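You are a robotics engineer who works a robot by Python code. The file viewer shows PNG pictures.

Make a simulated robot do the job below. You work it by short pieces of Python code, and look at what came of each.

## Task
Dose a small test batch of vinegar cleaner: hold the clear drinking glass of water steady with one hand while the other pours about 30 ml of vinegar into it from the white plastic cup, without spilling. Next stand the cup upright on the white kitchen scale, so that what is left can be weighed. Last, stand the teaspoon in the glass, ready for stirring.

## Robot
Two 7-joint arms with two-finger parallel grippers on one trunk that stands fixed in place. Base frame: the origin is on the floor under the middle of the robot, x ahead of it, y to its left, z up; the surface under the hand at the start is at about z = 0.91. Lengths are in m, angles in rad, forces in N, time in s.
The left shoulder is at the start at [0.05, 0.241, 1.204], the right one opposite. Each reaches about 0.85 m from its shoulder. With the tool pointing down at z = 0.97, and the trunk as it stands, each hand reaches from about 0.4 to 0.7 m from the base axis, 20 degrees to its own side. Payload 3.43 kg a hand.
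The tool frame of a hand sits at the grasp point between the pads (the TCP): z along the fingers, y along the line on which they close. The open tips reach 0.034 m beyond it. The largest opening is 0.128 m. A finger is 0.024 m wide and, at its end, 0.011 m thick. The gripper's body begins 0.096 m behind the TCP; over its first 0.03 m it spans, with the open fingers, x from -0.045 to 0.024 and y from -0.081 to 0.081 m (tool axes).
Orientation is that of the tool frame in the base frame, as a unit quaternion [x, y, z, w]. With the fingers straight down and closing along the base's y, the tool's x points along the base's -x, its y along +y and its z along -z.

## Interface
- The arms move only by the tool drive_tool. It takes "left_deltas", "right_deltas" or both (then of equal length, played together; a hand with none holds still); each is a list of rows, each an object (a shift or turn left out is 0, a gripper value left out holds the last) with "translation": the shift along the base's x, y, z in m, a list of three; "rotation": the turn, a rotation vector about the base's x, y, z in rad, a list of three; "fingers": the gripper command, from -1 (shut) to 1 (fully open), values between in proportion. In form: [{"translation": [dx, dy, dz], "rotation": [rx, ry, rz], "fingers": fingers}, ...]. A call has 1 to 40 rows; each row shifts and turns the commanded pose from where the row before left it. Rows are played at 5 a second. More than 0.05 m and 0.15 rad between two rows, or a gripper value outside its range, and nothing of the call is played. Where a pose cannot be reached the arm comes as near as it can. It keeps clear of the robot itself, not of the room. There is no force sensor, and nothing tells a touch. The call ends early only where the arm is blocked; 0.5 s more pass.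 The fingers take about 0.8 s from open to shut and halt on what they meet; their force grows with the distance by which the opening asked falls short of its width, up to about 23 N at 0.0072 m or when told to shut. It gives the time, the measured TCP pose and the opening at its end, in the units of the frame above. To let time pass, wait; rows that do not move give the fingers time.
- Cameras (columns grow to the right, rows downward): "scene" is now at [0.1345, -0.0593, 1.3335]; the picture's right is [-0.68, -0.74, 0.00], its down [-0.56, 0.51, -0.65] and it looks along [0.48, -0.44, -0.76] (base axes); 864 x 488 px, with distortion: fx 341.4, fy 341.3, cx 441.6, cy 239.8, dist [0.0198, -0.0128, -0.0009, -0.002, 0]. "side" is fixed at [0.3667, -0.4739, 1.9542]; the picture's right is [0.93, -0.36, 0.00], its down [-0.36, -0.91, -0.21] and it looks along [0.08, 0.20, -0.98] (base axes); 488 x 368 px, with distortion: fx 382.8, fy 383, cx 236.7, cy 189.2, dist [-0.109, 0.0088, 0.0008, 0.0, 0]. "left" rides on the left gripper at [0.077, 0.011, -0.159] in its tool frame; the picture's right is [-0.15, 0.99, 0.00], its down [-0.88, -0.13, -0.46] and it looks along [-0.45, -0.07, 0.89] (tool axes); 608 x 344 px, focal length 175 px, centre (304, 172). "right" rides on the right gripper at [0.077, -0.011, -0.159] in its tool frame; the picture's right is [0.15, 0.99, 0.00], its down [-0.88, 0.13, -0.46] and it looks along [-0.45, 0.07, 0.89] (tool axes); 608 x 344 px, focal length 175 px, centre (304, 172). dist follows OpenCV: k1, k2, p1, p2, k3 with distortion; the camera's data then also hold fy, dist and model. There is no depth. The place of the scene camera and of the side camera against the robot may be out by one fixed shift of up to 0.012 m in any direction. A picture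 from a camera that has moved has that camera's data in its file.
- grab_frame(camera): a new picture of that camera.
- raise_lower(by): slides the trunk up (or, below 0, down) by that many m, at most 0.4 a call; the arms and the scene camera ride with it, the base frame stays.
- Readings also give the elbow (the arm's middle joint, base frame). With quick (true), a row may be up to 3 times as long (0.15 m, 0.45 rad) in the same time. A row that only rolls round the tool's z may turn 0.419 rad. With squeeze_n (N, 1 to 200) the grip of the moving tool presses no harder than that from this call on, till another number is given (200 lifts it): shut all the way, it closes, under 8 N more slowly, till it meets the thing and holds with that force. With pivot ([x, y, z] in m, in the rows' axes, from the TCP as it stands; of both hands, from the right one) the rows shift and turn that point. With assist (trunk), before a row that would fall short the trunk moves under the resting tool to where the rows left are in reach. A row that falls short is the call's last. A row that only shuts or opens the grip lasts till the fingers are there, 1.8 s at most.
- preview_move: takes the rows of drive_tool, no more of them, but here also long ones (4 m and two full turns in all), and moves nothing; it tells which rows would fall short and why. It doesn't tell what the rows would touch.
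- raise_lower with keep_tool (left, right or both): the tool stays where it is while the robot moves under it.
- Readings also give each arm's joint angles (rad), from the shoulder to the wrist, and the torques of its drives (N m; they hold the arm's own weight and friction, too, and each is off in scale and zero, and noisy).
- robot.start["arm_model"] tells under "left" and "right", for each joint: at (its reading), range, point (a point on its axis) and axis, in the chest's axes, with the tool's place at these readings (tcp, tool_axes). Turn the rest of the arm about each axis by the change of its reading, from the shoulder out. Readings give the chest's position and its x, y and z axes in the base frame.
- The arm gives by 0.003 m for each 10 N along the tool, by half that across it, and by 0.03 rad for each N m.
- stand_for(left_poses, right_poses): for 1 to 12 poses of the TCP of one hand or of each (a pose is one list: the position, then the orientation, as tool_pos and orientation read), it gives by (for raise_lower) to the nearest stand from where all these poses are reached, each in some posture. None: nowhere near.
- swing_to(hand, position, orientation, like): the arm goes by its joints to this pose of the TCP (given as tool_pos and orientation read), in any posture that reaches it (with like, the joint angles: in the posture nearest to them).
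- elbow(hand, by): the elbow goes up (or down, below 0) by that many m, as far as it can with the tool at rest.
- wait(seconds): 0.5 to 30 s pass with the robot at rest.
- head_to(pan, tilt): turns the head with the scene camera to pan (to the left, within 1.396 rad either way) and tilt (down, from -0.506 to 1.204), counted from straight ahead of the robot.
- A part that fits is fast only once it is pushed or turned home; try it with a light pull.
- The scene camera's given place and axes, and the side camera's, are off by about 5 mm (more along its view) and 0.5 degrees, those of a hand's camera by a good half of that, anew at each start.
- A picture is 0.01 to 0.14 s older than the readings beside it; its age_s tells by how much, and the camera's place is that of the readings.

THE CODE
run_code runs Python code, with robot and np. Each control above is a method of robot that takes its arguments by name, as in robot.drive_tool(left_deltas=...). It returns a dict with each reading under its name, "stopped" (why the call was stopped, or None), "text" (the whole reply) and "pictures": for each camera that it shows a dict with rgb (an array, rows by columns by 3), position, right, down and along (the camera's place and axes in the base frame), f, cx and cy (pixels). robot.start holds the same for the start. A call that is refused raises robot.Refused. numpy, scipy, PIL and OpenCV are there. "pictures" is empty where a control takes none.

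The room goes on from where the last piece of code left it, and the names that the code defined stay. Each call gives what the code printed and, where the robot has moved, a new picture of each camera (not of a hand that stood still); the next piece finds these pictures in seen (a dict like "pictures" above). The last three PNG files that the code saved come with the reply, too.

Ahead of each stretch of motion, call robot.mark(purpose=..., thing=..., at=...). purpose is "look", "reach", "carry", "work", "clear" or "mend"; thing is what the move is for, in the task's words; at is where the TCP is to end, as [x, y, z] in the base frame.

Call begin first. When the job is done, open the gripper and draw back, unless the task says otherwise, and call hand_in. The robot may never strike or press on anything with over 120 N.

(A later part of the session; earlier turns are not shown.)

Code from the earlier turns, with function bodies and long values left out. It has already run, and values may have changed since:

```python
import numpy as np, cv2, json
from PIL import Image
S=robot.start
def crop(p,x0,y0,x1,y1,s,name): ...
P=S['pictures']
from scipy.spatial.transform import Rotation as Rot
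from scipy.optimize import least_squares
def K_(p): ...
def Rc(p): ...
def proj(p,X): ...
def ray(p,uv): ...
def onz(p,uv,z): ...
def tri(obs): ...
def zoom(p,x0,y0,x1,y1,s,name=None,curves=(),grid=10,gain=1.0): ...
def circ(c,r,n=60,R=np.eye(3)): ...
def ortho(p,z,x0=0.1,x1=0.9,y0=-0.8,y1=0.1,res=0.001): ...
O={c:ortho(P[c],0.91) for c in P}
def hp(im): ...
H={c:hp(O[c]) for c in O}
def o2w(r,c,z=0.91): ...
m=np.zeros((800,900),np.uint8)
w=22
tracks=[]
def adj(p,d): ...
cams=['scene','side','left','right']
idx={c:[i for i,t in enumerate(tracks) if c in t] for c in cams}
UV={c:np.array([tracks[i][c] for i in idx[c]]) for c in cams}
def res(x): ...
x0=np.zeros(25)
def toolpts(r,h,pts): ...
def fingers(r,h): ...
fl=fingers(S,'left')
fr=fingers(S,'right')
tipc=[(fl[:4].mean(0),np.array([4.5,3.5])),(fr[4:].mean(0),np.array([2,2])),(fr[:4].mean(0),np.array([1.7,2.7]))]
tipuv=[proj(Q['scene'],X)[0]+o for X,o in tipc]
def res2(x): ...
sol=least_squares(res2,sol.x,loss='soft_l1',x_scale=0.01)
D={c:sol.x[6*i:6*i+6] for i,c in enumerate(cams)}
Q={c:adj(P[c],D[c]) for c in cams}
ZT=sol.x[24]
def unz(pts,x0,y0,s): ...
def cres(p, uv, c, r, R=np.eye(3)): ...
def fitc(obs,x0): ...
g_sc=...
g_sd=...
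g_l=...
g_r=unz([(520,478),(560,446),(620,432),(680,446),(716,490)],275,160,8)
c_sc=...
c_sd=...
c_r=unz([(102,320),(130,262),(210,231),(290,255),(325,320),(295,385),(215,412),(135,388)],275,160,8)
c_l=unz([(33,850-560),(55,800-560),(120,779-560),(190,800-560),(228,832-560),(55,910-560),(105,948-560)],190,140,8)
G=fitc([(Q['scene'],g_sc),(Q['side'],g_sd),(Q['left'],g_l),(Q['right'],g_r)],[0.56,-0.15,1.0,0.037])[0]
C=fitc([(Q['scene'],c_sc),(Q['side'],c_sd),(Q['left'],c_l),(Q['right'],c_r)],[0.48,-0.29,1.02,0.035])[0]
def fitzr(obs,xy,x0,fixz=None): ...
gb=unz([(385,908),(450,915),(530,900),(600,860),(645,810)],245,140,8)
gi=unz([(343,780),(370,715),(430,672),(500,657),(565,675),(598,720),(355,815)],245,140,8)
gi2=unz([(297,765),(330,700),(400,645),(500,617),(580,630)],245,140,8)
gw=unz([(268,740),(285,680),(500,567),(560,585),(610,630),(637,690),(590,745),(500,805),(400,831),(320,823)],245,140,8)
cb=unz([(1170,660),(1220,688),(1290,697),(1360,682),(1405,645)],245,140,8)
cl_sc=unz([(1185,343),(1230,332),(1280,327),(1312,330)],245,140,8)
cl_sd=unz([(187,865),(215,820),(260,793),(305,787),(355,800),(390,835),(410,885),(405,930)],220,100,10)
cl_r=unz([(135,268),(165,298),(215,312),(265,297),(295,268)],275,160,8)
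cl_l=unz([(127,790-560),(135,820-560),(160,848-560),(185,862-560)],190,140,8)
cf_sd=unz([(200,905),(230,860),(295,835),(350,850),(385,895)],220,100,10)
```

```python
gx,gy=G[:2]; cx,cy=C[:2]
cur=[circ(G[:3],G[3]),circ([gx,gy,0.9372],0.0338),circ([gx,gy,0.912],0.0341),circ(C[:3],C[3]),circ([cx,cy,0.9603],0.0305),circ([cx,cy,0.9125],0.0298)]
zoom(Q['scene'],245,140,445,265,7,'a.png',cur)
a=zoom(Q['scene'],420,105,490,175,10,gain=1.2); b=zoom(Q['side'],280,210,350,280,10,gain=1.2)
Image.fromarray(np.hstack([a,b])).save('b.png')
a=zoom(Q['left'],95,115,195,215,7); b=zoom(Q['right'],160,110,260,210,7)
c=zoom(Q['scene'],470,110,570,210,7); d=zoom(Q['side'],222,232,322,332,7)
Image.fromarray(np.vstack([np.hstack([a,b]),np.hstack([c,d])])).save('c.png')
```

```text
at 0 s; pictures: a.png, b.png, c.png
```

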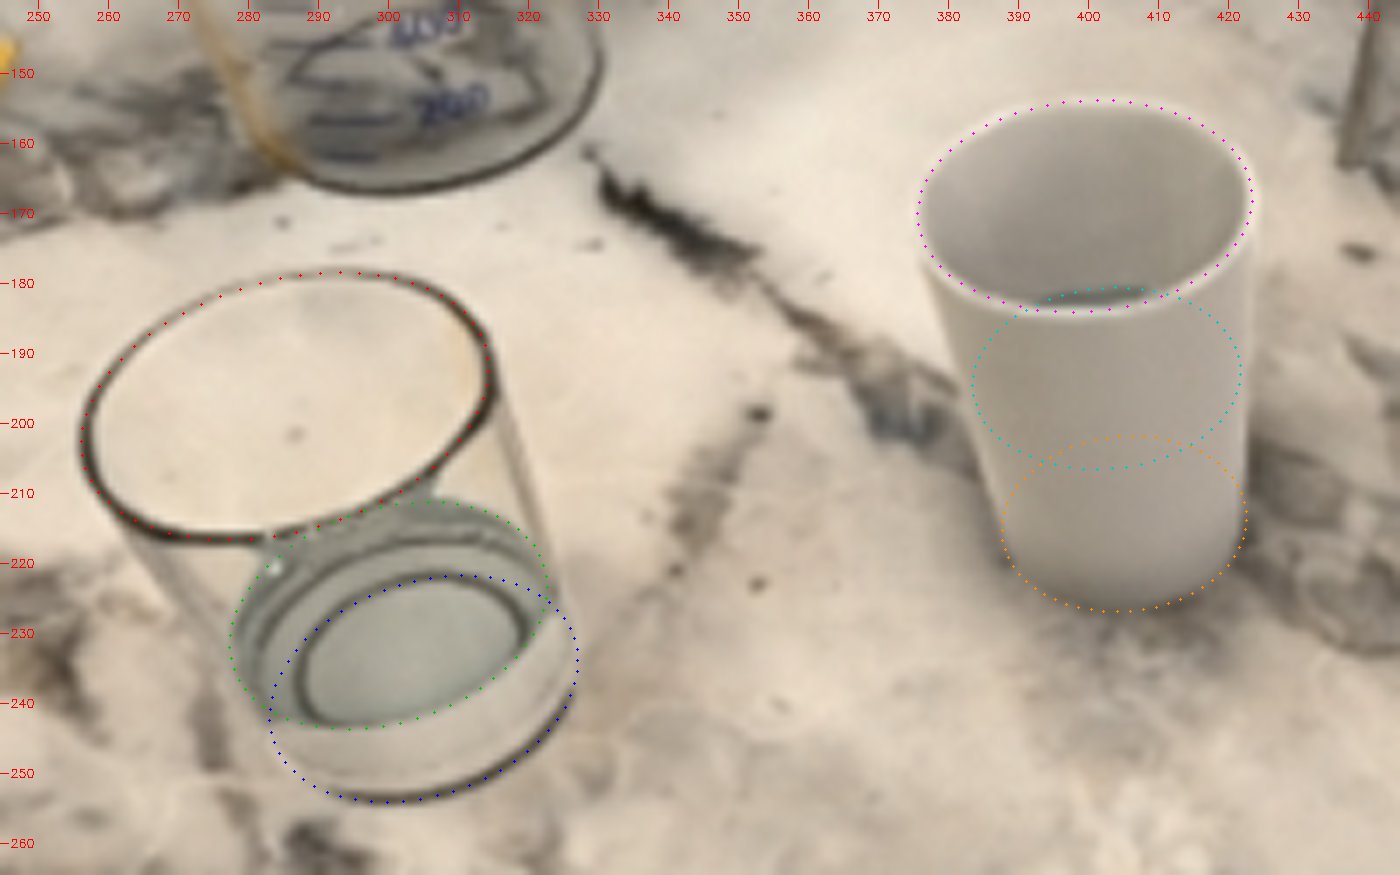

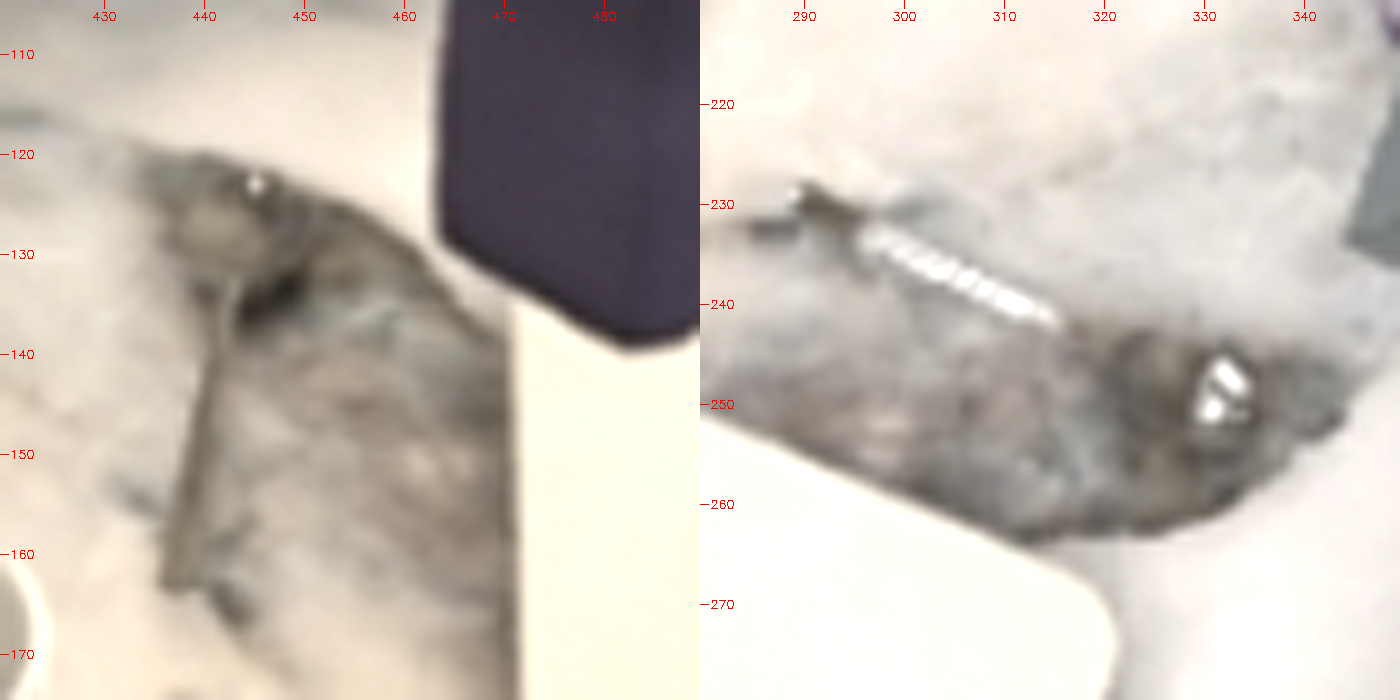

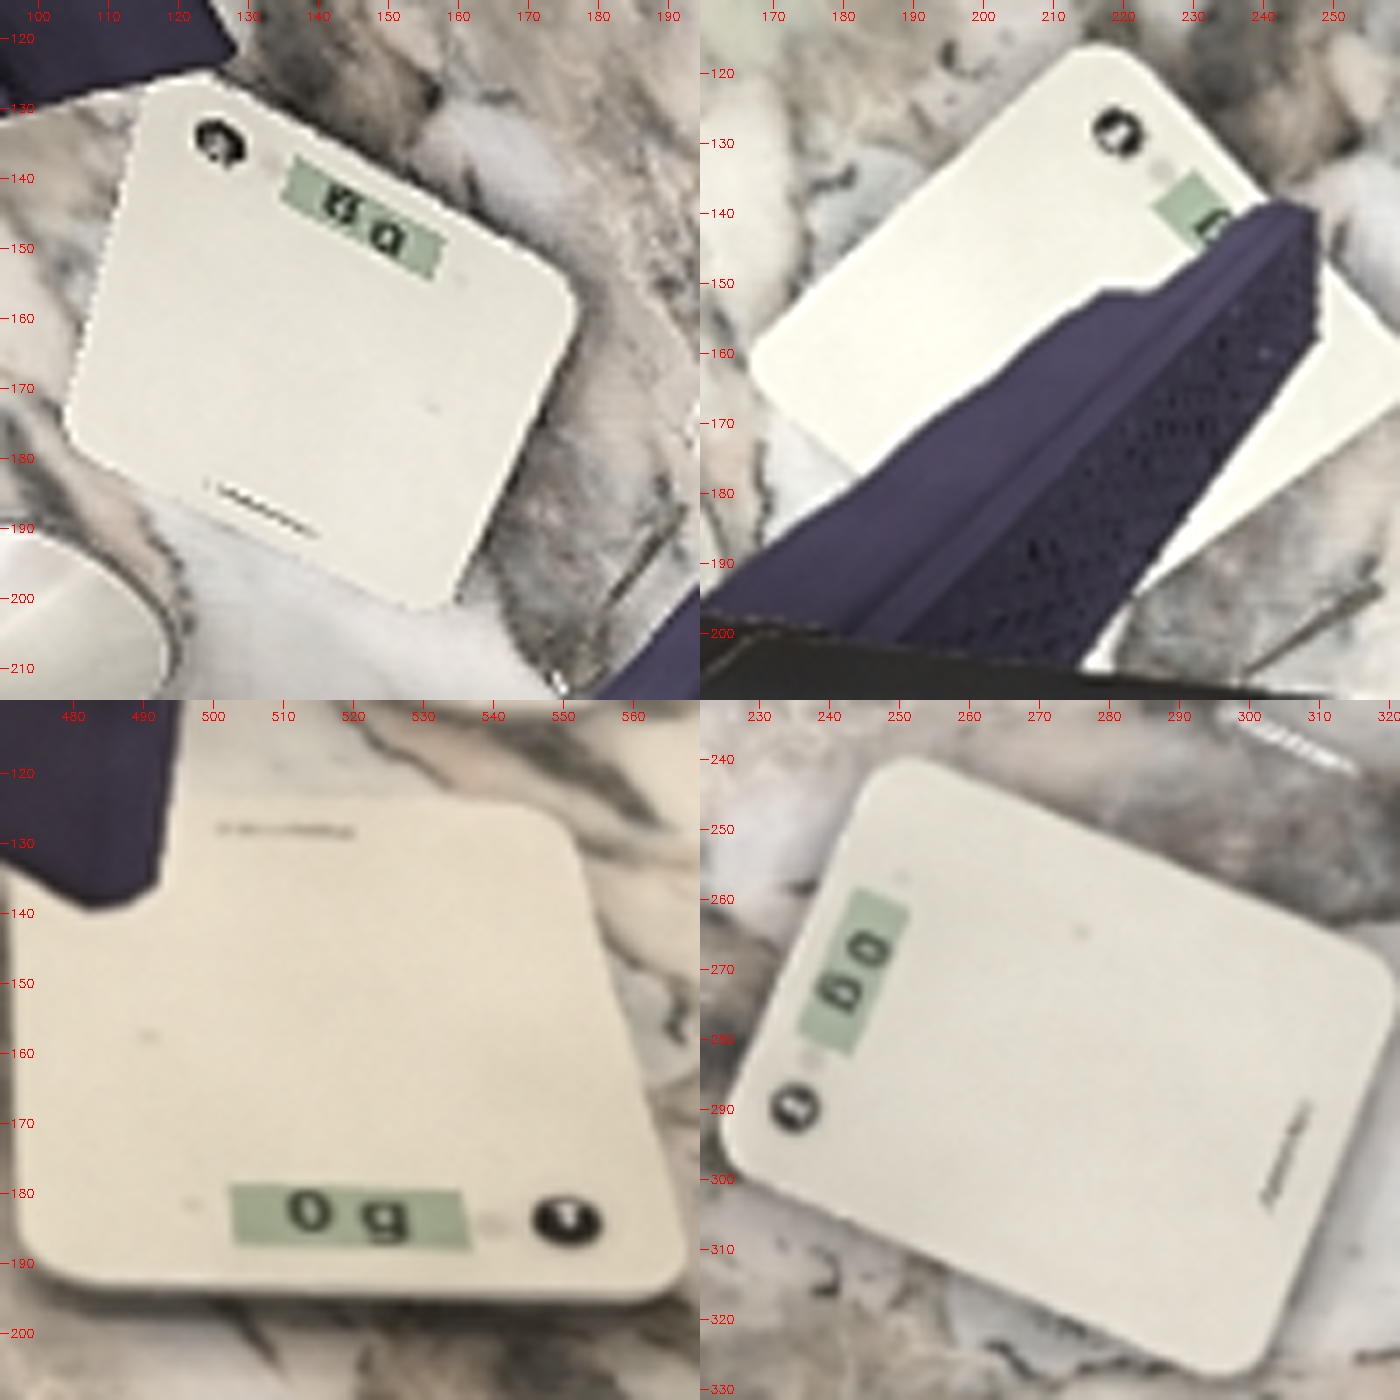

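```python
L_=lambda u:(Q['left'],unz(u,95,115,7)); R_=lambda u:(Q['right'],unz(np.array(u)-[700,0],160,110,7))
Sc=lambda u:(Q['scene'],unz(np.array(u)-[0,700],470,110,7)); Sd=lambda u:(Q['side'],unz(np.array(u)-[700,700],222,232,7))
print('button',tri([L_((220,143)),R_((1118,133)),Sc((567,1221)),Sd((795,1108))]))
print('spot',tri([L_((433,408)),Sc((149,1037)),Sd((1082,932))]))
print('disp1',tri([L_((434,282)),Sc((229,1184)),Sd((911,908))]))
print('disp2',tri([L_((278,198)),R_((1153,208)),Sc((461,1191)),Sd((852,1057))]))
print('disp3',tri([L_((296,154)),R_((1193,171)),Sc((472,1251)),Sd((795,1033))]))
print('disp4',tri([L_((447,236)),Sc((234,1246)),Sd((855,885))]))
cor=unz(np.array([(885,740),(1412,955),(1250,1395),(705,1165)])-[700,700],222,232,7)
SC=onz(Q['side'],cor,0.925); print(SC,SC.mean(0))
print('spoon end',tri([(Q['scene'],(437.5,163.5)),(Q['side'],(289.3,229.3)),R_((1380,588))]))
print('spoon tip',tri([(Q['scene'],(443,121.5)),(Q['side'],(335.5,250.5))]))
print('spoon neck',tri([(Q['scene'],(441.7,137)),(Q['side'],(318,242.8))]))
print('edge',onz(Q['scene'],[(100,296),(300,300),(550,307)],ZT))
print('jug',onz(Q['side'],[(345,132),(332,146)],1.07),onz(Q['scene'],[(300,166)],ZT))
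print('jar',onz(Q['scene'],[(623,180),(690,222)],ZT),tri([(Q['scene'],(674,76)),(Q['right'],(85,90))]))
AM=S['arm_model']; CH=np.array(S['chest position'])
def fk(h,q,ch=None,full=False):
    m=AM[h]; ch=CH if ch is None else ch
    R=np.eye(3);t=np.zeros(3);pts=[];axs=[]
    for i in range(7):
        a=np.array(m['axis'][i]);a=a/np.linalg.norm(a);p=np.array(m['point'][i])
        pts.append(R@p+t+ch);axs.append(R@a)
        Ri=Rot.from_rotvec(a*(q[i]-m['at'][i])).as_matrix()
        t=R@(p-Ri@p)+t;R=R@Ri
    tcp=R@np.array(m['tcp'])+t+ch; Rt=R@np.array(m['tool_axes']).T
    return (tcp,Rt,np.array(pts),np.array(axs)) if full else (tcp,Rt)
def ik(h,q,p,R,it=30,w=0.0):
    q=np.array(q,float);rg=np.array(AM[h]['range'])
    for _ in range(it):
        tcp,Rt,pts,axs=fk(h,q,full=True)
        e=np.r_[p-tcp,Rot.from_matrix(R@Rt.T).as_rotvec()*0.3]
        if np.linalg.norm(e)<1e-5:break
        J=np.vstack([np.cross(axs,tcp-pts).T,axs.T*0.3])
        dq=J.T@np.linalg.solve(J@J.T+1e-5*np.eye(6),e)
        q=np.clip(q+dq*min(1,0.3/max(abs(dq).max(),1e-9)),rg[:,0]+.03,rg[:,1]-.03)
    return q,np.linalg.norm(e)
def hand(head,pitch):
    # camera up; heading and downward pitch in degrees
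    a,b=np.radians(head),np.radians(pitch)
    hh=np.array([np.cos(a),np.sin(a),0]);z=hh*np.cos(b)-np.array([0,0,1])*np.sin(b);x=hh*np.sin(b)+np.array([0,0,1])*np.cos(b)
    return np.c_[x,np.cross(z,x),z]
print(robot.preview_move.__doc__)
```

```text
button (array([ 0.35217374, -0.52910389,  0.92906561]), [array([-0. , -0.1]), array([ 0., -0.]), array([-0.1, -0.1]), array([0., 0.])])
spot (array([ 0.47668778, -0.50867151,  0.92754172]), [array([-0.1, -0.1]), array([-0.1,  0. ]), array([ 0., -0.])])
disp1 (array([ 0.42011387, -0.47651165,  0.92848343]), [array([-0.3, -0.1]), array([-0.3,  0.2]), array([ 0.1, -0. ])])
disp2 (array([ 0.37802595, -0.51911319,  0.92870904]), [array([0.4, 0.3]), array([-0.3, -0.3]), array([-0.1, -0.2]), array([-0.3, -0. ])])
disp3 (array([ 0.3619893 , -0.50338795,  0.92773288]), [array([0. , 0.3]), array([ 0. , -0.3]), array([-0.1,  0. ]), array([-0.1,  0. ])])
disp4 (array([ 0.40314237, -0.46054458,  0.92792546]), [array([0.1, 0.3]), array([0.2, 0.2]), array([-0.1, -0. ])])
[[ 0.43455388 -0.41386314  0.925     ]
 [ 0.59010482 -0.56370493  0.925     ]
 [ 0.46980068 -0.68889432  0.925     ]
 [ 0.31318676 -0.53628291  0.925     ]] [ 0.45191153 -0.55068633  0.925     ]
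spoon end (array([ 0.54820721, -0.43411913,  0.91182553]), [array([-0.1,  0.1]), array([-0.1, -0.1]), array([-0.2, -0. ])])
spoon tip (array([ 0.64058942, -0.53397825,  0.92107015]), [array([0., 0.]), array([ 0., -0.])])
spoon neck (array([ 0.60565323, -0.49759736,  0.91545207]), [array([-0.2, -0. ]), array([-0.1,  0.1])])
edge [[ 0.64675185  0.11479021  0.9102439 ]
 [ 0.45175533 -0.08881968  0.9102439 ]
 [ 0.20821116 -0.33846641  0.9102439 ]]
jug [[ 0.74455854 -0.27293793  1.07      ]
 [ 0.69877956 -0.29418369  1.07      ]] [[ 0.72478383 -0.23161525  0.9102439 ]]
jar [[ 0.27668498 -0.6593166   0.9102439 ]
 [ 0.14619198 -0.64265189  0.9102439 ]] (array([ 0.27082448, -0.61821033,  1.11826003]), [array([0.2, 0. ]), array([0.1, 0.2])])
None
at 0 s; pictures: none, as the robot has not moved
```

```python
jr=np.array([(672,76),(690,66),(730,66),(770,77),(800,95),(810,112),(795,122),(750,120),(700,103)],float)
jb=np.array([(623,180),(640,203),(690,222),(722,217)],float)
f=lambda x:np.r_[cres(Q['scene'],jr,x[:3],x[3]),cres(Q['scene'],jb,[x[0],x[1],0.915],x[4])]
s=least_squares(f,[0.2,-0.7,1.11,0.09,0.1],x_scale=0.01,diff_step=1e-4); print('jar',s.x,np.round(s.fun,1))
from scipy.interpolate import CubicSpline, PchipInterpolator
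def pose(r,h): return np.array(r[h+'_tool_pos']),Rot.from_quat(r[h+'_orientation']).as_matrix()
def ease(n):
    t=np.arange(n+1)/n; return t*t*(3-2*t)
def rows_of(ps,Rs,fg=None):
    out=[]
    for i in range(1,len(ps)):
        d={'translation':[float(v) for v in ps[i]-ps[i-1]],'rotation':[float(v) for v in Rot.from_matrix(Rs[i]@Rs[i-1].T).as_rotvec()]}
        if fg is not None: d['fingers']=float(fg[i] if np.ndim(fg) else fg)
        out.append(d)
    return out
def mx(rows): return (round(max(np.linalg.norm(r['translation']) for r in rows),4),round(max(np.linalg.norm(r['rotation']) for r in rows),3))
def sim(h,q,ps,Rs,every=4):
    for i,(p,R) in enumerate(zip(ps,Rs)):
        q,e=ik(h,q,p,R)
        if i%every==0 or i==len(ps)-1:
            pts=fk(h,q,full=True)[2]
            print(i,np.round(p,3),'q',np.round(q,2),'elb',np.round(pts[3],2),'wr',np.round(pts[5],2),'err %.4f'%e)
    return q
def bez(pts,u):
    pts=np.array(pts,float)
    out=[]
    for t in u:
        b=pts.copy()
        while len(b)>1:b=b[:-1]*(1-t)+b[1:]*t
        out.append(b[0])
    return np.array(out)
def trap(n,a=0.2):
    t=np.linspace(0,1,2001);v=np.minimum(1,np.minimum(t,1-t)/a);v=v*v*(3-2*v);s=np.cumsum(v);s=(s-s[0])/(s[-1]-s[0])
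    return np.interp(np.arange(n+1)/n,t,s)
HL,PL=-55,18; HR,PR=20,14
RL=hand(HL,PL); RR=hand(HR,PR)
gL=np.array([gx,gy,0.956]); gR=np.array([cx,cy,0.966])
preL=gL-RL[:,2]*0.10; preR=gR-RR[:,2]*0.09
print(preL,preR)
n=30;u=trap(n)
pl,Rl=pose(S,'left'); pr,Rr=pose(S,'right')
psL=bez([pl,[0.44,0.0,1.2],preL-RL[:,2]*0.05+[0,0,0.03],preL],u); RsL=[hand(-180+(HL+180)*t,90+(PL-90)*t**1.5) for t in u]
psR=bez([pr,[0.36,-0.34,1.16],preR-RR[:,2]*0.02+[0,0,0.05],preR],u); RsR=[hand(180+(HR-180)*t,90+(PR-90)*t**2) for t in u]
RsL[0]=Rl;RsR[0]=Rr
qL=sim('left',S['left_joint angles'],psL,RsL); qR=sim('right',S['right_joint angles'],psR,RsR)
rl=rows_of(psL,RsL);rr=rows_of(psR,RsR);print(mx(rl),mx(rr))
pv=robot.preview_move(left_deltas=rl,right_deltas=rr);print(pv)
```

```text
jar [ 0.20461376 -0.70766221  1.0925098   0.08570637  0.09131556] [-2.   0.3  0.5  0.9  1.5 -0.8 -0.4  1.3  2.1  1.  -0.1 -0.4 -0.5]
[ 0.49546538 -0.07197812  0.9869017 ] [ 0.40029028 -0.33072532  0.98777297]
0 [ 0.371 -0.028  1.256] q [ 2.24  0.08 -1.49  1.31 -0.94  1.84 -1.79] elb [0.29 0.25 1.4 ] wr [ 0.37 -0.03  1.49] err 0.0000
4 [ 0.381 -0.024  1.247] q [ 2.23  0.09 -1.52  1.3  -0.93  1.83 -1.72] elb [0.3  0.25 1.4 ] wr [ 0.38 -0.02  1.48] err 0.0000
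8 [ 0.409 -0.018  1.209] q [ 2.15  0.12 -1.61  1.27 -0.9   1.76 -1.47] elb [0.31 0.26 1.37] wr [ 0.43 -0.01  1.44] err 0.0000
12 [ 0.434 -0.019  1.158] q [ 2.04  0.21 -1.68  1.29 -0.86  1.59 -1.21] elb [0.33 0.28 1.34] wr [0.48 0.03 1.38] err 0.0000
16 [ 0.454 -0.027  1.104] q [ 1.91  0.35 -1.72  1.43 -0.85  1.28 -0.96] elb [0.33 0.33 1.3 ] wr [0.5  0.08 1.31] err 0.0000
20 [ 0.47  -0.041  1.052] q [ 1.79  0.52 -1.8   1.66 -0.93  0.81 -0.7 ] elb [0.32 0.38 1.26] wr [0.47 0.12 1.22] err 0.0000
24 [ 0.485 -0.058  1.009] q [ 1.98  0.43 -2.32  1.89 -1.26 -0.09 -0.08] elb [0.32 0.36 1.3 ] wr [0.42 0.13 1.13] err 0.0000
28 [ 0.495 -0.071  0.988] q [ 1.96  0.2  -2.54  1.97 -0.65 -0.74 -0.47] elb [0.34 0.29 1.3 ] wr [0.37 0.11 1.06] err 0.0000
30 [ 0.495 -0.072  0.987] q [ 1.95  0.2  -2.54  1.97 -0.64 -0.77 -0.49] elb [0.34 0.29 1.3 ] wr [0.37 0.11 1.06] err 0.0000
0 [ 0.297 -0.325  1.213] q [ 0.01  2.12  0.58  2.02 -0.81  1.78 -2.45] elb [ 0.06 -0.5   1.37] wr [ 0.3  -0.32  1.45] err 0.0000
4 [ 0.306 -0.327  1.205] q [ 0.    2.13  0.54  2.02 -0.82  1.74 -2.33] elb [ 0.07 -0.5   1.38] wr [ 0.31 -0.33  1.44] err 0.0000
8 [ 0.331 -0.332  1.173] q [-0.07  2.19  0.43  1.97 -0.82  1.61 -1.99] elb [ 0.08 -0.49  1.39] wr [ 0.34 -0.34  1.41] err 0.0000
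12 [ 0.353 -0.335  1.133] q [-0.15  2.19  0.3   1.91 -0.77  1.48 -1.66] elb [ 0.1  -0.49  1.38] wr [ 0.37 -0.37  1.36] err 0.0000
16 [ 0.369 -0.336  1.09 ] q [-0.13  2.06  0.13  1.9  -0.72  1.3  -1.35] elb [ 0.09 -0.51  1.35] wr [ 0.37 -0.43  1.31] err 0.0000
20 [ 0.382 -0.335  1.049] q [ 0.33  1.9  -0.45  2.02 -0.73  0.97 -1.11] elb [ 0.04 -0.54  1.3 ] wr [ 0.32 -0.47  1.23] err 0.0000
24 [ 0.393 -0.333  1.011] q [ 0.79  1.95 -1.25  2.25 -0.34  0.3  -1.45] elb [-0.01 -0.54  1.28] wr [ 0.24 -0.46  1.14] err 0.0000
28 [ 0.4   -0.331  0.989] q [ 1.94  2.12 -2.48  2.37 -0.18 -0.04 -1.95] elb [-0.08 -0.51  1.13] wr [ 0.19 -0.41  1.05] err 0.0000
30 [ 0.4   -0.331  0.988] q [ 2.    2.15 -2.54  2.37 -0.2  -0.05 -1.96] elb [-0.09 -0.51  1.12] wr [ 0.19 -0.41  1.05] err 0.0011
(np.float64(0.0147), np.float64(0.116)) (np.float64(0.0115), np.float64(0.15))
{'stopped': None, 'text': 'every row is in reach', 'every row is in reach': '', 'pictures': {}}
at 0 s; pictures: scene, side
```

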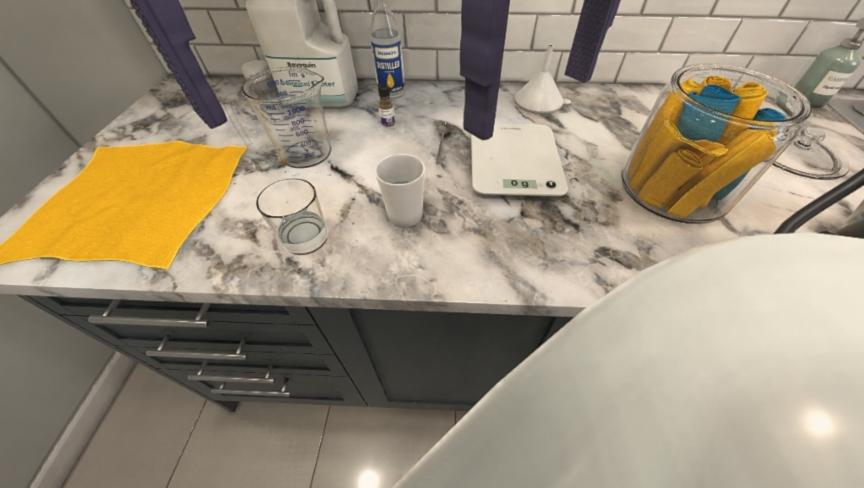

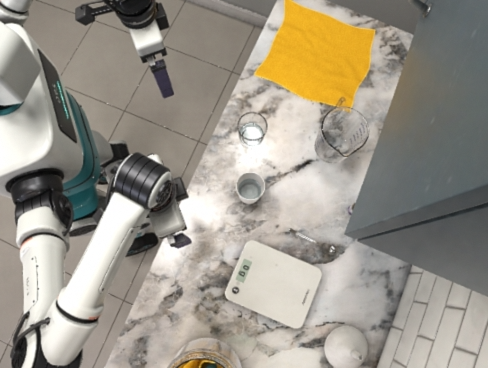

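```python
def postures(h,p,R,N=60,seed=0):
    rng=np.random.default_rng(seed);rg=np.array(AM[h]['range']);out=[]
    for k in range(N):
        q,e=ik(h,rng.uniform(rg[:,0]+.1,rg[:,1]-.1),p,R,it=60)
        if e<1e-3:
            out.append((q,fk(h,q,full=True)[2][3]))
    out.sort(key=lambda t:t[1][2]);keep=[]
    for q,el in out:
        if all(abs(q-k).max()>0.45 for k,_ in keep): keep.append((q,el))
    for q,el in keep: print('  q',np.round(q,2),'elb',np.round(el,2))
def pourpose(head,pitch,tilt,lip,zg=0.966):
    a=np.radians(head);hh=np.array([np.cos(a),np.sin(a),0]);pp=np.array([-hh[1],hh[0],0])
    T=Rot.from_rotvec(-hh*np.radians(tilt)).as_matrix()
    off=pp*0.0355+np.array([0,0,1.010-zg])
    return np.array(lip)-T@off,T@hand(head,pitch)
print('grasp');postures('right',gR,hand(20,14))
print('pour');postures('right',*pourpose(20,14,62,[gx+0.003,gy-0.01,1.04]))
print('scale');postures('right',np.array([0.46,-0.556,0.985]),hand(-25,14))
```

```text
grasp
  q [-0.08 -0.08  0.58  2.19 -2.15  1.18 -0.87] elb [ 0.04 -0.23  0.89]
  q [ 0.17 -0.37  0.85  2.19  0.85 -1.5   2.03] elb [ 0.11 -0.14  0.92]
  q [-0.35  0.53  0.26  2.19 -2.12  0.6  -0.4 ] elb [-0.02 -0.4   0.95]
  q [-0.41  0.72  0.19  2.19  0.91 -0.43  2.97] elb [-0.02 -0.45  0.98]
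  q [-0.44  0.88  0.12  2.19  0.68 -0.31 -2.97] elb [-0.02 -0.48  1.02]
  q [-0.46  1.    0.07  2.19 -2.8   0.24  0.58] elb [-0.01 -0.5   1.05]
  q [-0.47  1.17 -0.01  2.19 -0.28 -0.24 -1.85] elb [ 0.01 -0.53  1.09]
  q [-0.47  1.18 -0.02  2.19  2.83  0.24  1.33] elb [ 0.01 -0.53  1.09]
  q [-0.05  1.49 -0.61  2.19  2.21  0.45  2.15] elb [ 0.07 -0.55  1.17]
  q [ 0.43  1.52 -1.12  2.19  2.18  0.49  2.21] elb [ 0.07 -0.55  1.18]
  q [ 0.9   1.52 -1.6   2.19  2.17  0.51  2.24] elb [ 0.08 -0.55  1.18]
  q [ 1.8   1.49 -2.54  2.19 -1.   -0.56 -0.83] elb [ 0.09 -0.55  1.2 ]
  q [ 1.66 -0.29  2.39  2.19 -0.3  -1.98  0.63] elb [ 0.35 -0.17  1.22]
  q [ 1.67 -0.28  2.39  2.19  2.83  1.97 -2.52] elb [ 0.35 -0.17  1.22]
pour
  q [ 0.09  0.06 -0.03  2.19  0.16 -0.82  1.99] elb [ 0.1  -0.26  0.9 ]
  q [ 0.13 -0.37  0.22  2.19  0.31 -0.93  1.42] elb [ 0.11 -0.13  0.92]
  q [ 0.13 -0.37  0.22  2.19 -2.83  0.93 -1.72] elb [ 0.11 -0.13  0.92]
  q [ 0.28  0.73 -0.5   2.19 -0.18 -0.83  2.97] elb [ 0.13 -0.44  0.98]
  q [ 0.52  0.93 -0.82  2.19 -0.27 -0.89 -2.97] elb [ 0.16 -0.48  1.04]
  q [ 1.14  1.07 -1.56  2.19  2.79  1.01  0.61] elb [ 0.2  -0.5   1.14]
  q [ 1.87  0.88 -2.42  2.19 -0.36 -1.17 -2.06] elb [ 0.25 -0.47  1.25]
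  q [-1.12  2.4   0.52  2.19 -0.34 -1.23 -1.88] elb [ 0.27 -0.44  1.29]
  q [-1.12  2.4   0.52  2.19  2.81  1.23  1.27] elb [ 0.27 -0.44  1.29]
scale
  q [ 0.11 -0.04  0.89  2.1  -2.64  0.95 -0.54] elb [ 0.1  -0.25  0.9 ]
  q [-0.08  0.15  0.74  2.1   0.45 -0.83  2.92] elb [ 0.04 -0.3   0.9 ]
  q [-0.16  0.23  0.68  2.1  -2.73  0.78 -0.08] elb [ 0.02 -0.33  0.91]
  q [-0.26  0.37  0.61  2.1   0.33 -0.71 -2.97] elb [-0.01 -0.36  0.93]
  q [ 0.51 -0.26  1.23  2.1  -2.67  1.18 -1.01] elb [ 0.21 -0.18  0.94]
  q [ 0.62 -0.29  1.32  2.1   0.46 -1.23  2.03] elb [ 0.23 -0.17  0.96]
  q [ 1.11 -0.31  1.76  2.1  -2.83  1.41 -1.58] elb [ 0.32 -0.17  1.07]
  q [-0.73  1.    0.46  2.1  -0.22 -0.67 -1.78] elb [-0.04 -0.51  1.07]
  q [ 1.26 -0.27  1.89  2.1   0.25 -1.45  1.42] elb [ 0.34 -0.18  1.1 ]
  q [-0.84  1.11  0.49  2.1   2.83  0.7   1.56] elb [-0.03 -0.52  1.11]
  q [ 1.81  1.8  -2.36  2.1  -0.44 -0.81 -1.19] elb [-0.   -0.55  1.18]
  q [ 0.98  1.72 -1.64  2.1   2.66  0.89  2.16] elb [ 0.03 -0.55  1.22]
  q [ 0.84  1.72 -1.52  2.1  -0.49 -0.9  -0.95] elb [ 0.03 -0.55  1.22]
  q [ 0.04  1.79 -0.83  2.1   2.64  0.97  2.36] elb [ 0.06 -0.55  1.26]
  q [ 1.91  0.19  2.44  2.1  -0.14 -1.5   0.59] elb [ 0.34 -0.31  1.29]
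at 0 s; pictures: none, as the robot has not moved
```

```python
def chain(HR,PR,zg=0.966):
    RR=hand(HR,PR); g=np.array([cx,cy,zg])
    pre=g-hand(HR,0)[:,2]*0.065+[0,0,0.035]
    u=np.linspace(0,1,11)
    ps=list(bez([pr,[0.35,-0.335,1.16],pre-hand(HR,0)[:,2]*0.03+[0,0,0.05],pre],u)); Rs=[hand(180+(HR-180)*t,90+(PR-90)*t**1.3) for t in u]; Rs[0]=Rr
    ps+= [g,g+[0,0,0.05]];Rs+=[RR,RR]
    for t,z in[(20,1.07),(40,1.05),(55,1.042),(65,1.04),(72,1.04),(50,1.045),(20,1.07)]:
        p,R=pourpose(HR,PR,t,[gx+0.003,gy-0.01-max(0,50-t)*0.001,z],zg);ps.append(p);Rs.append(R)
    ps+=[np.array([0.5,-0.38,1.03]),np.array([0.46,-0.556,1.01]),np.array([0.46,-0.556,0.985])];Rs+=[hand(0,PR),hand(-25,PR),hand(-25,PR)]
    return np.array(ps),Rs
for HR_,PR_ in[(20,14),(10,14),(20,20),(30,14),(0,18)]:
    ps,Rs=chain(HR_,PR_)
    try: print(HR_,PR_,robot.preview_move(right_deltas=rows_of(ps,Rs))['text'])
    except robot.Refused as e: print(HR_,PR_,e)
```

```text
20 14 right hand would fall short: row 15, 16, 17, 18 (row 15: the arm would meet the robot's body; short by 0.005 m and 0.122 rad; another posture of the arm reaches the last pose; with assist the robot looks for a place from which the rows are in reach)
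10 14 every row is in reach
20 20 every row is in reach
30 14 every row is in reach
0 18 right hand would fall short: row 9, 10, 11 (row 9: joint 4 at its end (1 is at the shoulder); short by 0.006 m and 0.105 rad; another posture of the arm reaches the last pose; with assist the robot looks for a place from which the rows are in reach)
at 0 s; pictures: scene, side
```

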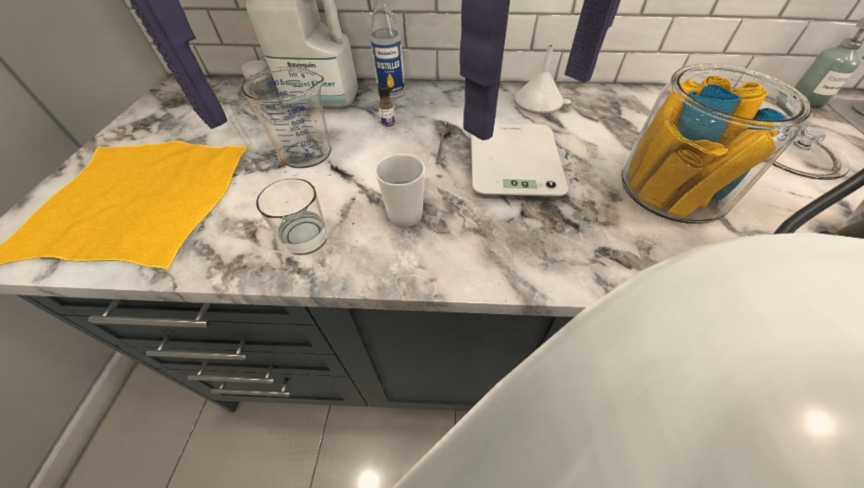

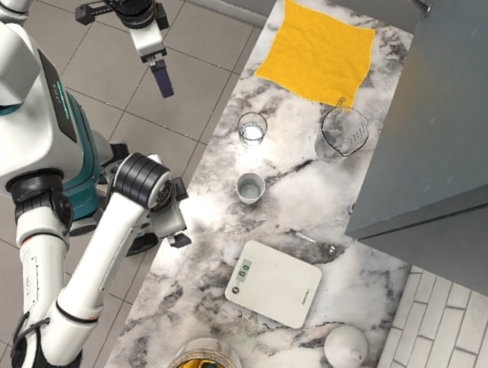

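```python
def chainL(HL,PL,n):
    RL=hand(HL,PL);g=np.array([gx,gy,0.956]);pre=g-hand(HL,0)[:,2]*0.075+[0,0,0.04]
    u=np.linspace(0,1,11)
    ps=list(bez([pl,[0.44,0.0,1.2],pre-RL[:,2]*0.05+[0,0,0.03],pre],u));Rs=[hand(-180+(HL+180)*t,90+(PL-90)*t**1.2) for t in u];Rs[0]=Rl
    while len(ps)<n: ps.append(g);Rs.append(RL)
    return np.array(ps),Rs
for HR_,PR_,HL_,PL_ in[(30,18,-55,20),(25,18,-55,20),(35,18,-55,20),(30,14,-60,16),(30,22,-60,24)]:
    ps,Rs=chain(HR_,PR_);p2,R2=chainL(HL_,PL_,len(ps))
    try: print(HR_,PR_,robot.preview_move(right_deltas=rows_of(ps,Rs),left_deltas=rows_of(p2,R2))['text'])
    except robot.Refused as e: print(HR_,PR_,e)
# where the right hand lies at the pour, as the scene camera sees it
def handmodel(p,R,gap,side):
    pts=[]
    for s in(-1,1):
        for z in np.linspace(-0.096,0.034,14):
            for x in(-.012,.012):
                for y in(gap/2,gap/2+0.012+0.012*(0.034-z)/0.13): pts.append([x,s*y,z])
    for z in(-0.096,-0.126,-0.17):
        for y in np.linspace(-.085,.085,18):
            for x in(-.045,.024): pts.append([x,y,z])
    for y in np.linspace(-.025,.025,6):
        for x in(0.05,0.075,0.1):
            for z in(-0.15,-0.19):pts.append([x,y+side*.011,z])
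    for z in(-0.2,-0.236,-0.28): pts+=list(circ([0,0,z],0.05,24))
    return p+np.array(pts)@R.T
p,R=pourpose(30,18,62,[gx+0.005,gy-0.009,1.04])
A=handmodel(p,R,0.068,-1);B=handmodel(gL,hand(-55,20),0.075,1)
print('min dist hands',np.linalg.norm(A[:,None]-B[None],axis=2).min(),'lowest',A[:,2].min(),B[:,2].min())
zoom(Q['scene'],100,0,600,400,3,'a.png',[A,B],grid=50)
```

```text
30 18 every row is in reach
25 18 right hand would fall short: row 16, 17, 18, 20 (row 16: the arm would meet the robot's body; short by 0.009 m and 0.209 rad; another posture of the arm reaches the last pose; with assist the robot looks for a place from which the rows are in reach)
35 18 every row is in reach
30 14 every row is in reach
30 22 right hand would fall short: row 16, 17, 18 (row 16: the arm would meet the robot's body; short by 0.006 m and 0.14 rad; another posture of the arm reaches the last pose; with assist the robot looks for a place from which the rows are in reach)
min dist hands 0.03251805514968939 lowest 0.9694722862483325 0.9330950036774963
at 0 s; pictures: scene, side, a.png
```

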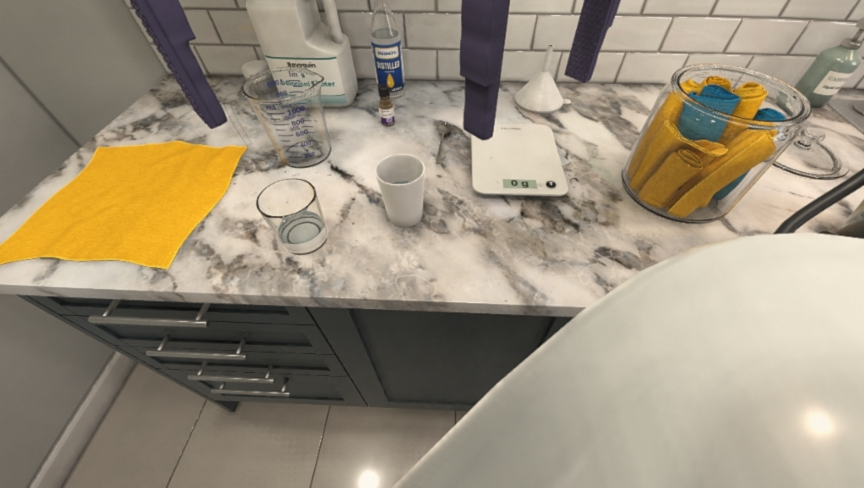

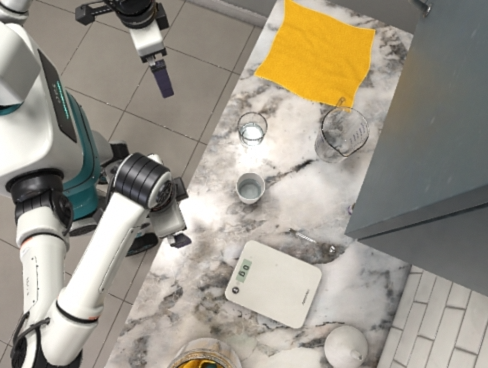

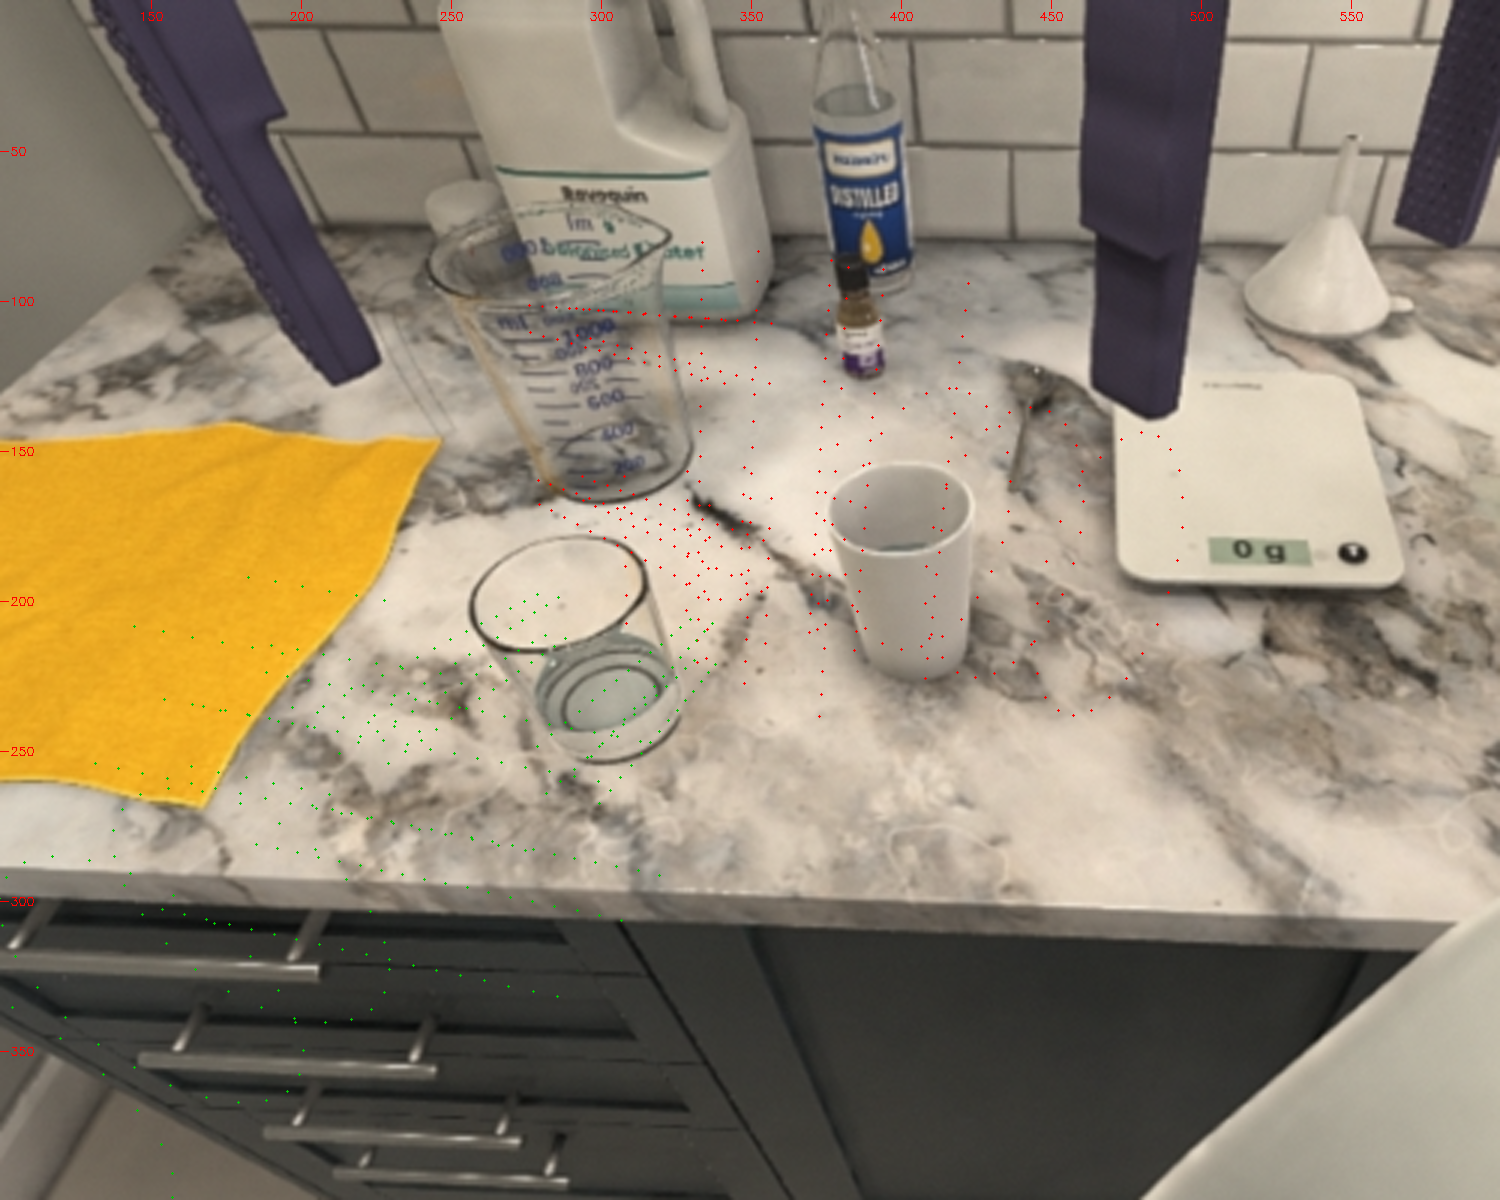

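```python
HL,PL=-60,18; HR,PR=35,15
RL=hand(HL,PL);RR=hand(HR,PR)
gL=np.array([gx,gy,0.956]); gR=np.array([cx,cy,0.966])
preL=gL-hand(HL,0)[:,2]*0.07+[0,0,0.035]; preR=gR-hand(HR,0)[:,2]*0.06+[0,0,0.035]
n=28;u=trap(n,0.17)
psL=bez([pl,[0.44,0.0,1.2],preL-RL[:,2]*0.05+[0,0,0.03],preL],u); RsL=[hand(-180+(HL+180)*t,90+(PL-90)*t**1.2) for t in u]
psR=bez([pr,[0.35,-0.335,1.16],preR-hand(HR,0)[:,2]*0.03+[0,0,0.05],preR],u); RsR=[hand(180+(HR-180)*t,90+(PR-90)*t**1.3) for t in u]
RsL[0]=Rl;RsR[0]=Rr
rl=rows_of(psL,RsL,1.0);rr=rows_of(psR,RsR,1.0);print(mx(rl),mx(rr))
pv=robot.preview_move(left_deltas=rl,right_deltas=rr)['text'];print(pv)
def show(r):
    print('t',r['time_s'],'stopped',r['stopped'],'chest',r['chest position'])
    for h in('left','right'):
        print(h,r[h+'_tool_pos'],r[h+'_orientation'],'gap',r[h+'_finger_gap'],'q',r[h+'_joint angles'],'elb',r[h+'_elbow'])
if pv=='every row is in reach' and max(mx(rl)[1],mx(rr)[1])<0.15:
    robot.mark(purpose='reach',thing='clear drinking glass (left hand) and white plastic cup (right hand)',at=[float(v) for v in gR])
    r=robot.drive_tool(left_deltas=rl,right_deltas=rr);show(r);print(preL,preR)
```

```text
(np.float64(0.0156), np.float64(0.11)) (np.float64(0.0123), np.float64(0.13))
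every row is in reach
t 5.8 stopped None chest [0.0006, 0.0001, 1.2021]
left [0.5155, -0.0885, 0.9904] [0.699, -0.407, 0.509, 0.294] gap 0.1282 q [1.773, 0.358, -2.286, 1.833, -0.737, -0.461, -0.637] elb [0.3401, 0.3365, 1.2495]
right [0.434, -0.3359, 1.0005] [0.757, 0.236, 0.58, -0.184] gap 0.1277 q [0.965, 1.791, -1.58, 2.136, 0.771, 0.356, -2.655] elb [0.0107, -0.5464, 1.2274]
[ 0.51501574 -0.08926233  0.991     ] [ 0.43320133 -0.33527244  1.001     ]
at 6 s; pictures: scene, right, left, side
```

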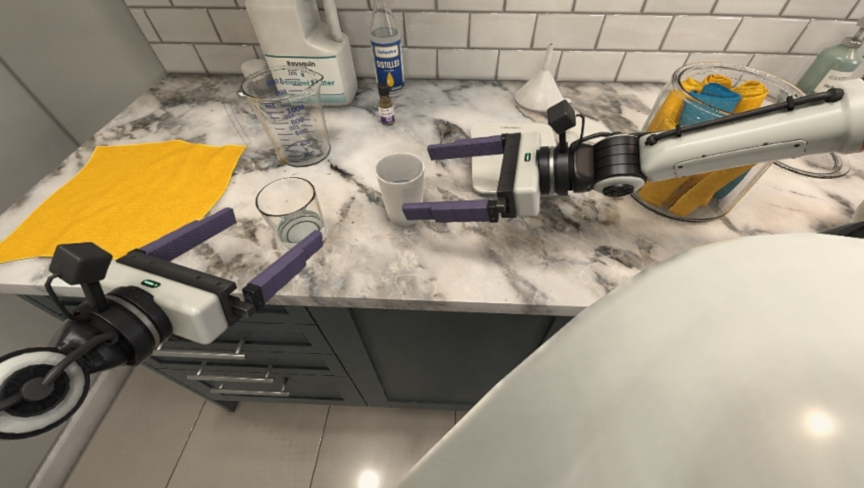

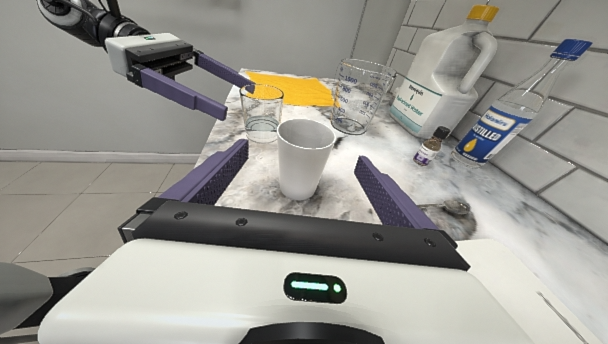

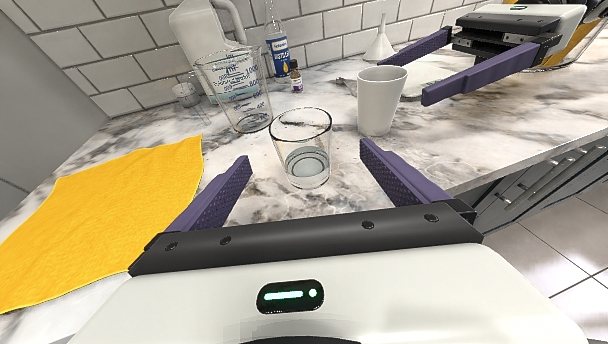

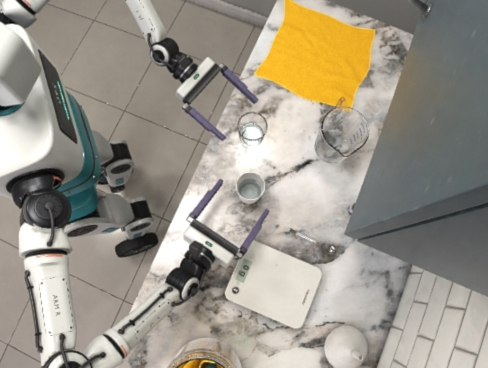

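```python
DC={c:np.r_[Rc(P[c])@D[c][:3],Rc(P[c])@D[c][3:]] for c in cams}
def fix(p,c):
    M=Rc(p); return adj(p,np.r_[M.T@DC[c][:3],M.T@DC[c][3:]])
P1={c:dict(seen[c]) for c in cams}; r1=r
Q1={c:fix(P1[c],c) for c in cams}
zoom(Q1['left'],255,55,415,200,8,'a.png',cur)
zoom(Q1['right'],225,72,355,210,8,'b.png',cur)
a=zoom(Q1['left'],255,95,345,195,9); b=zoom(Q1['right'],265,108,355,208,9)
Image.fromarray(np.hstack([a,b])).save('c.png')
```

```text
at 6 s; pictures: a.png, b.png, c.png
```

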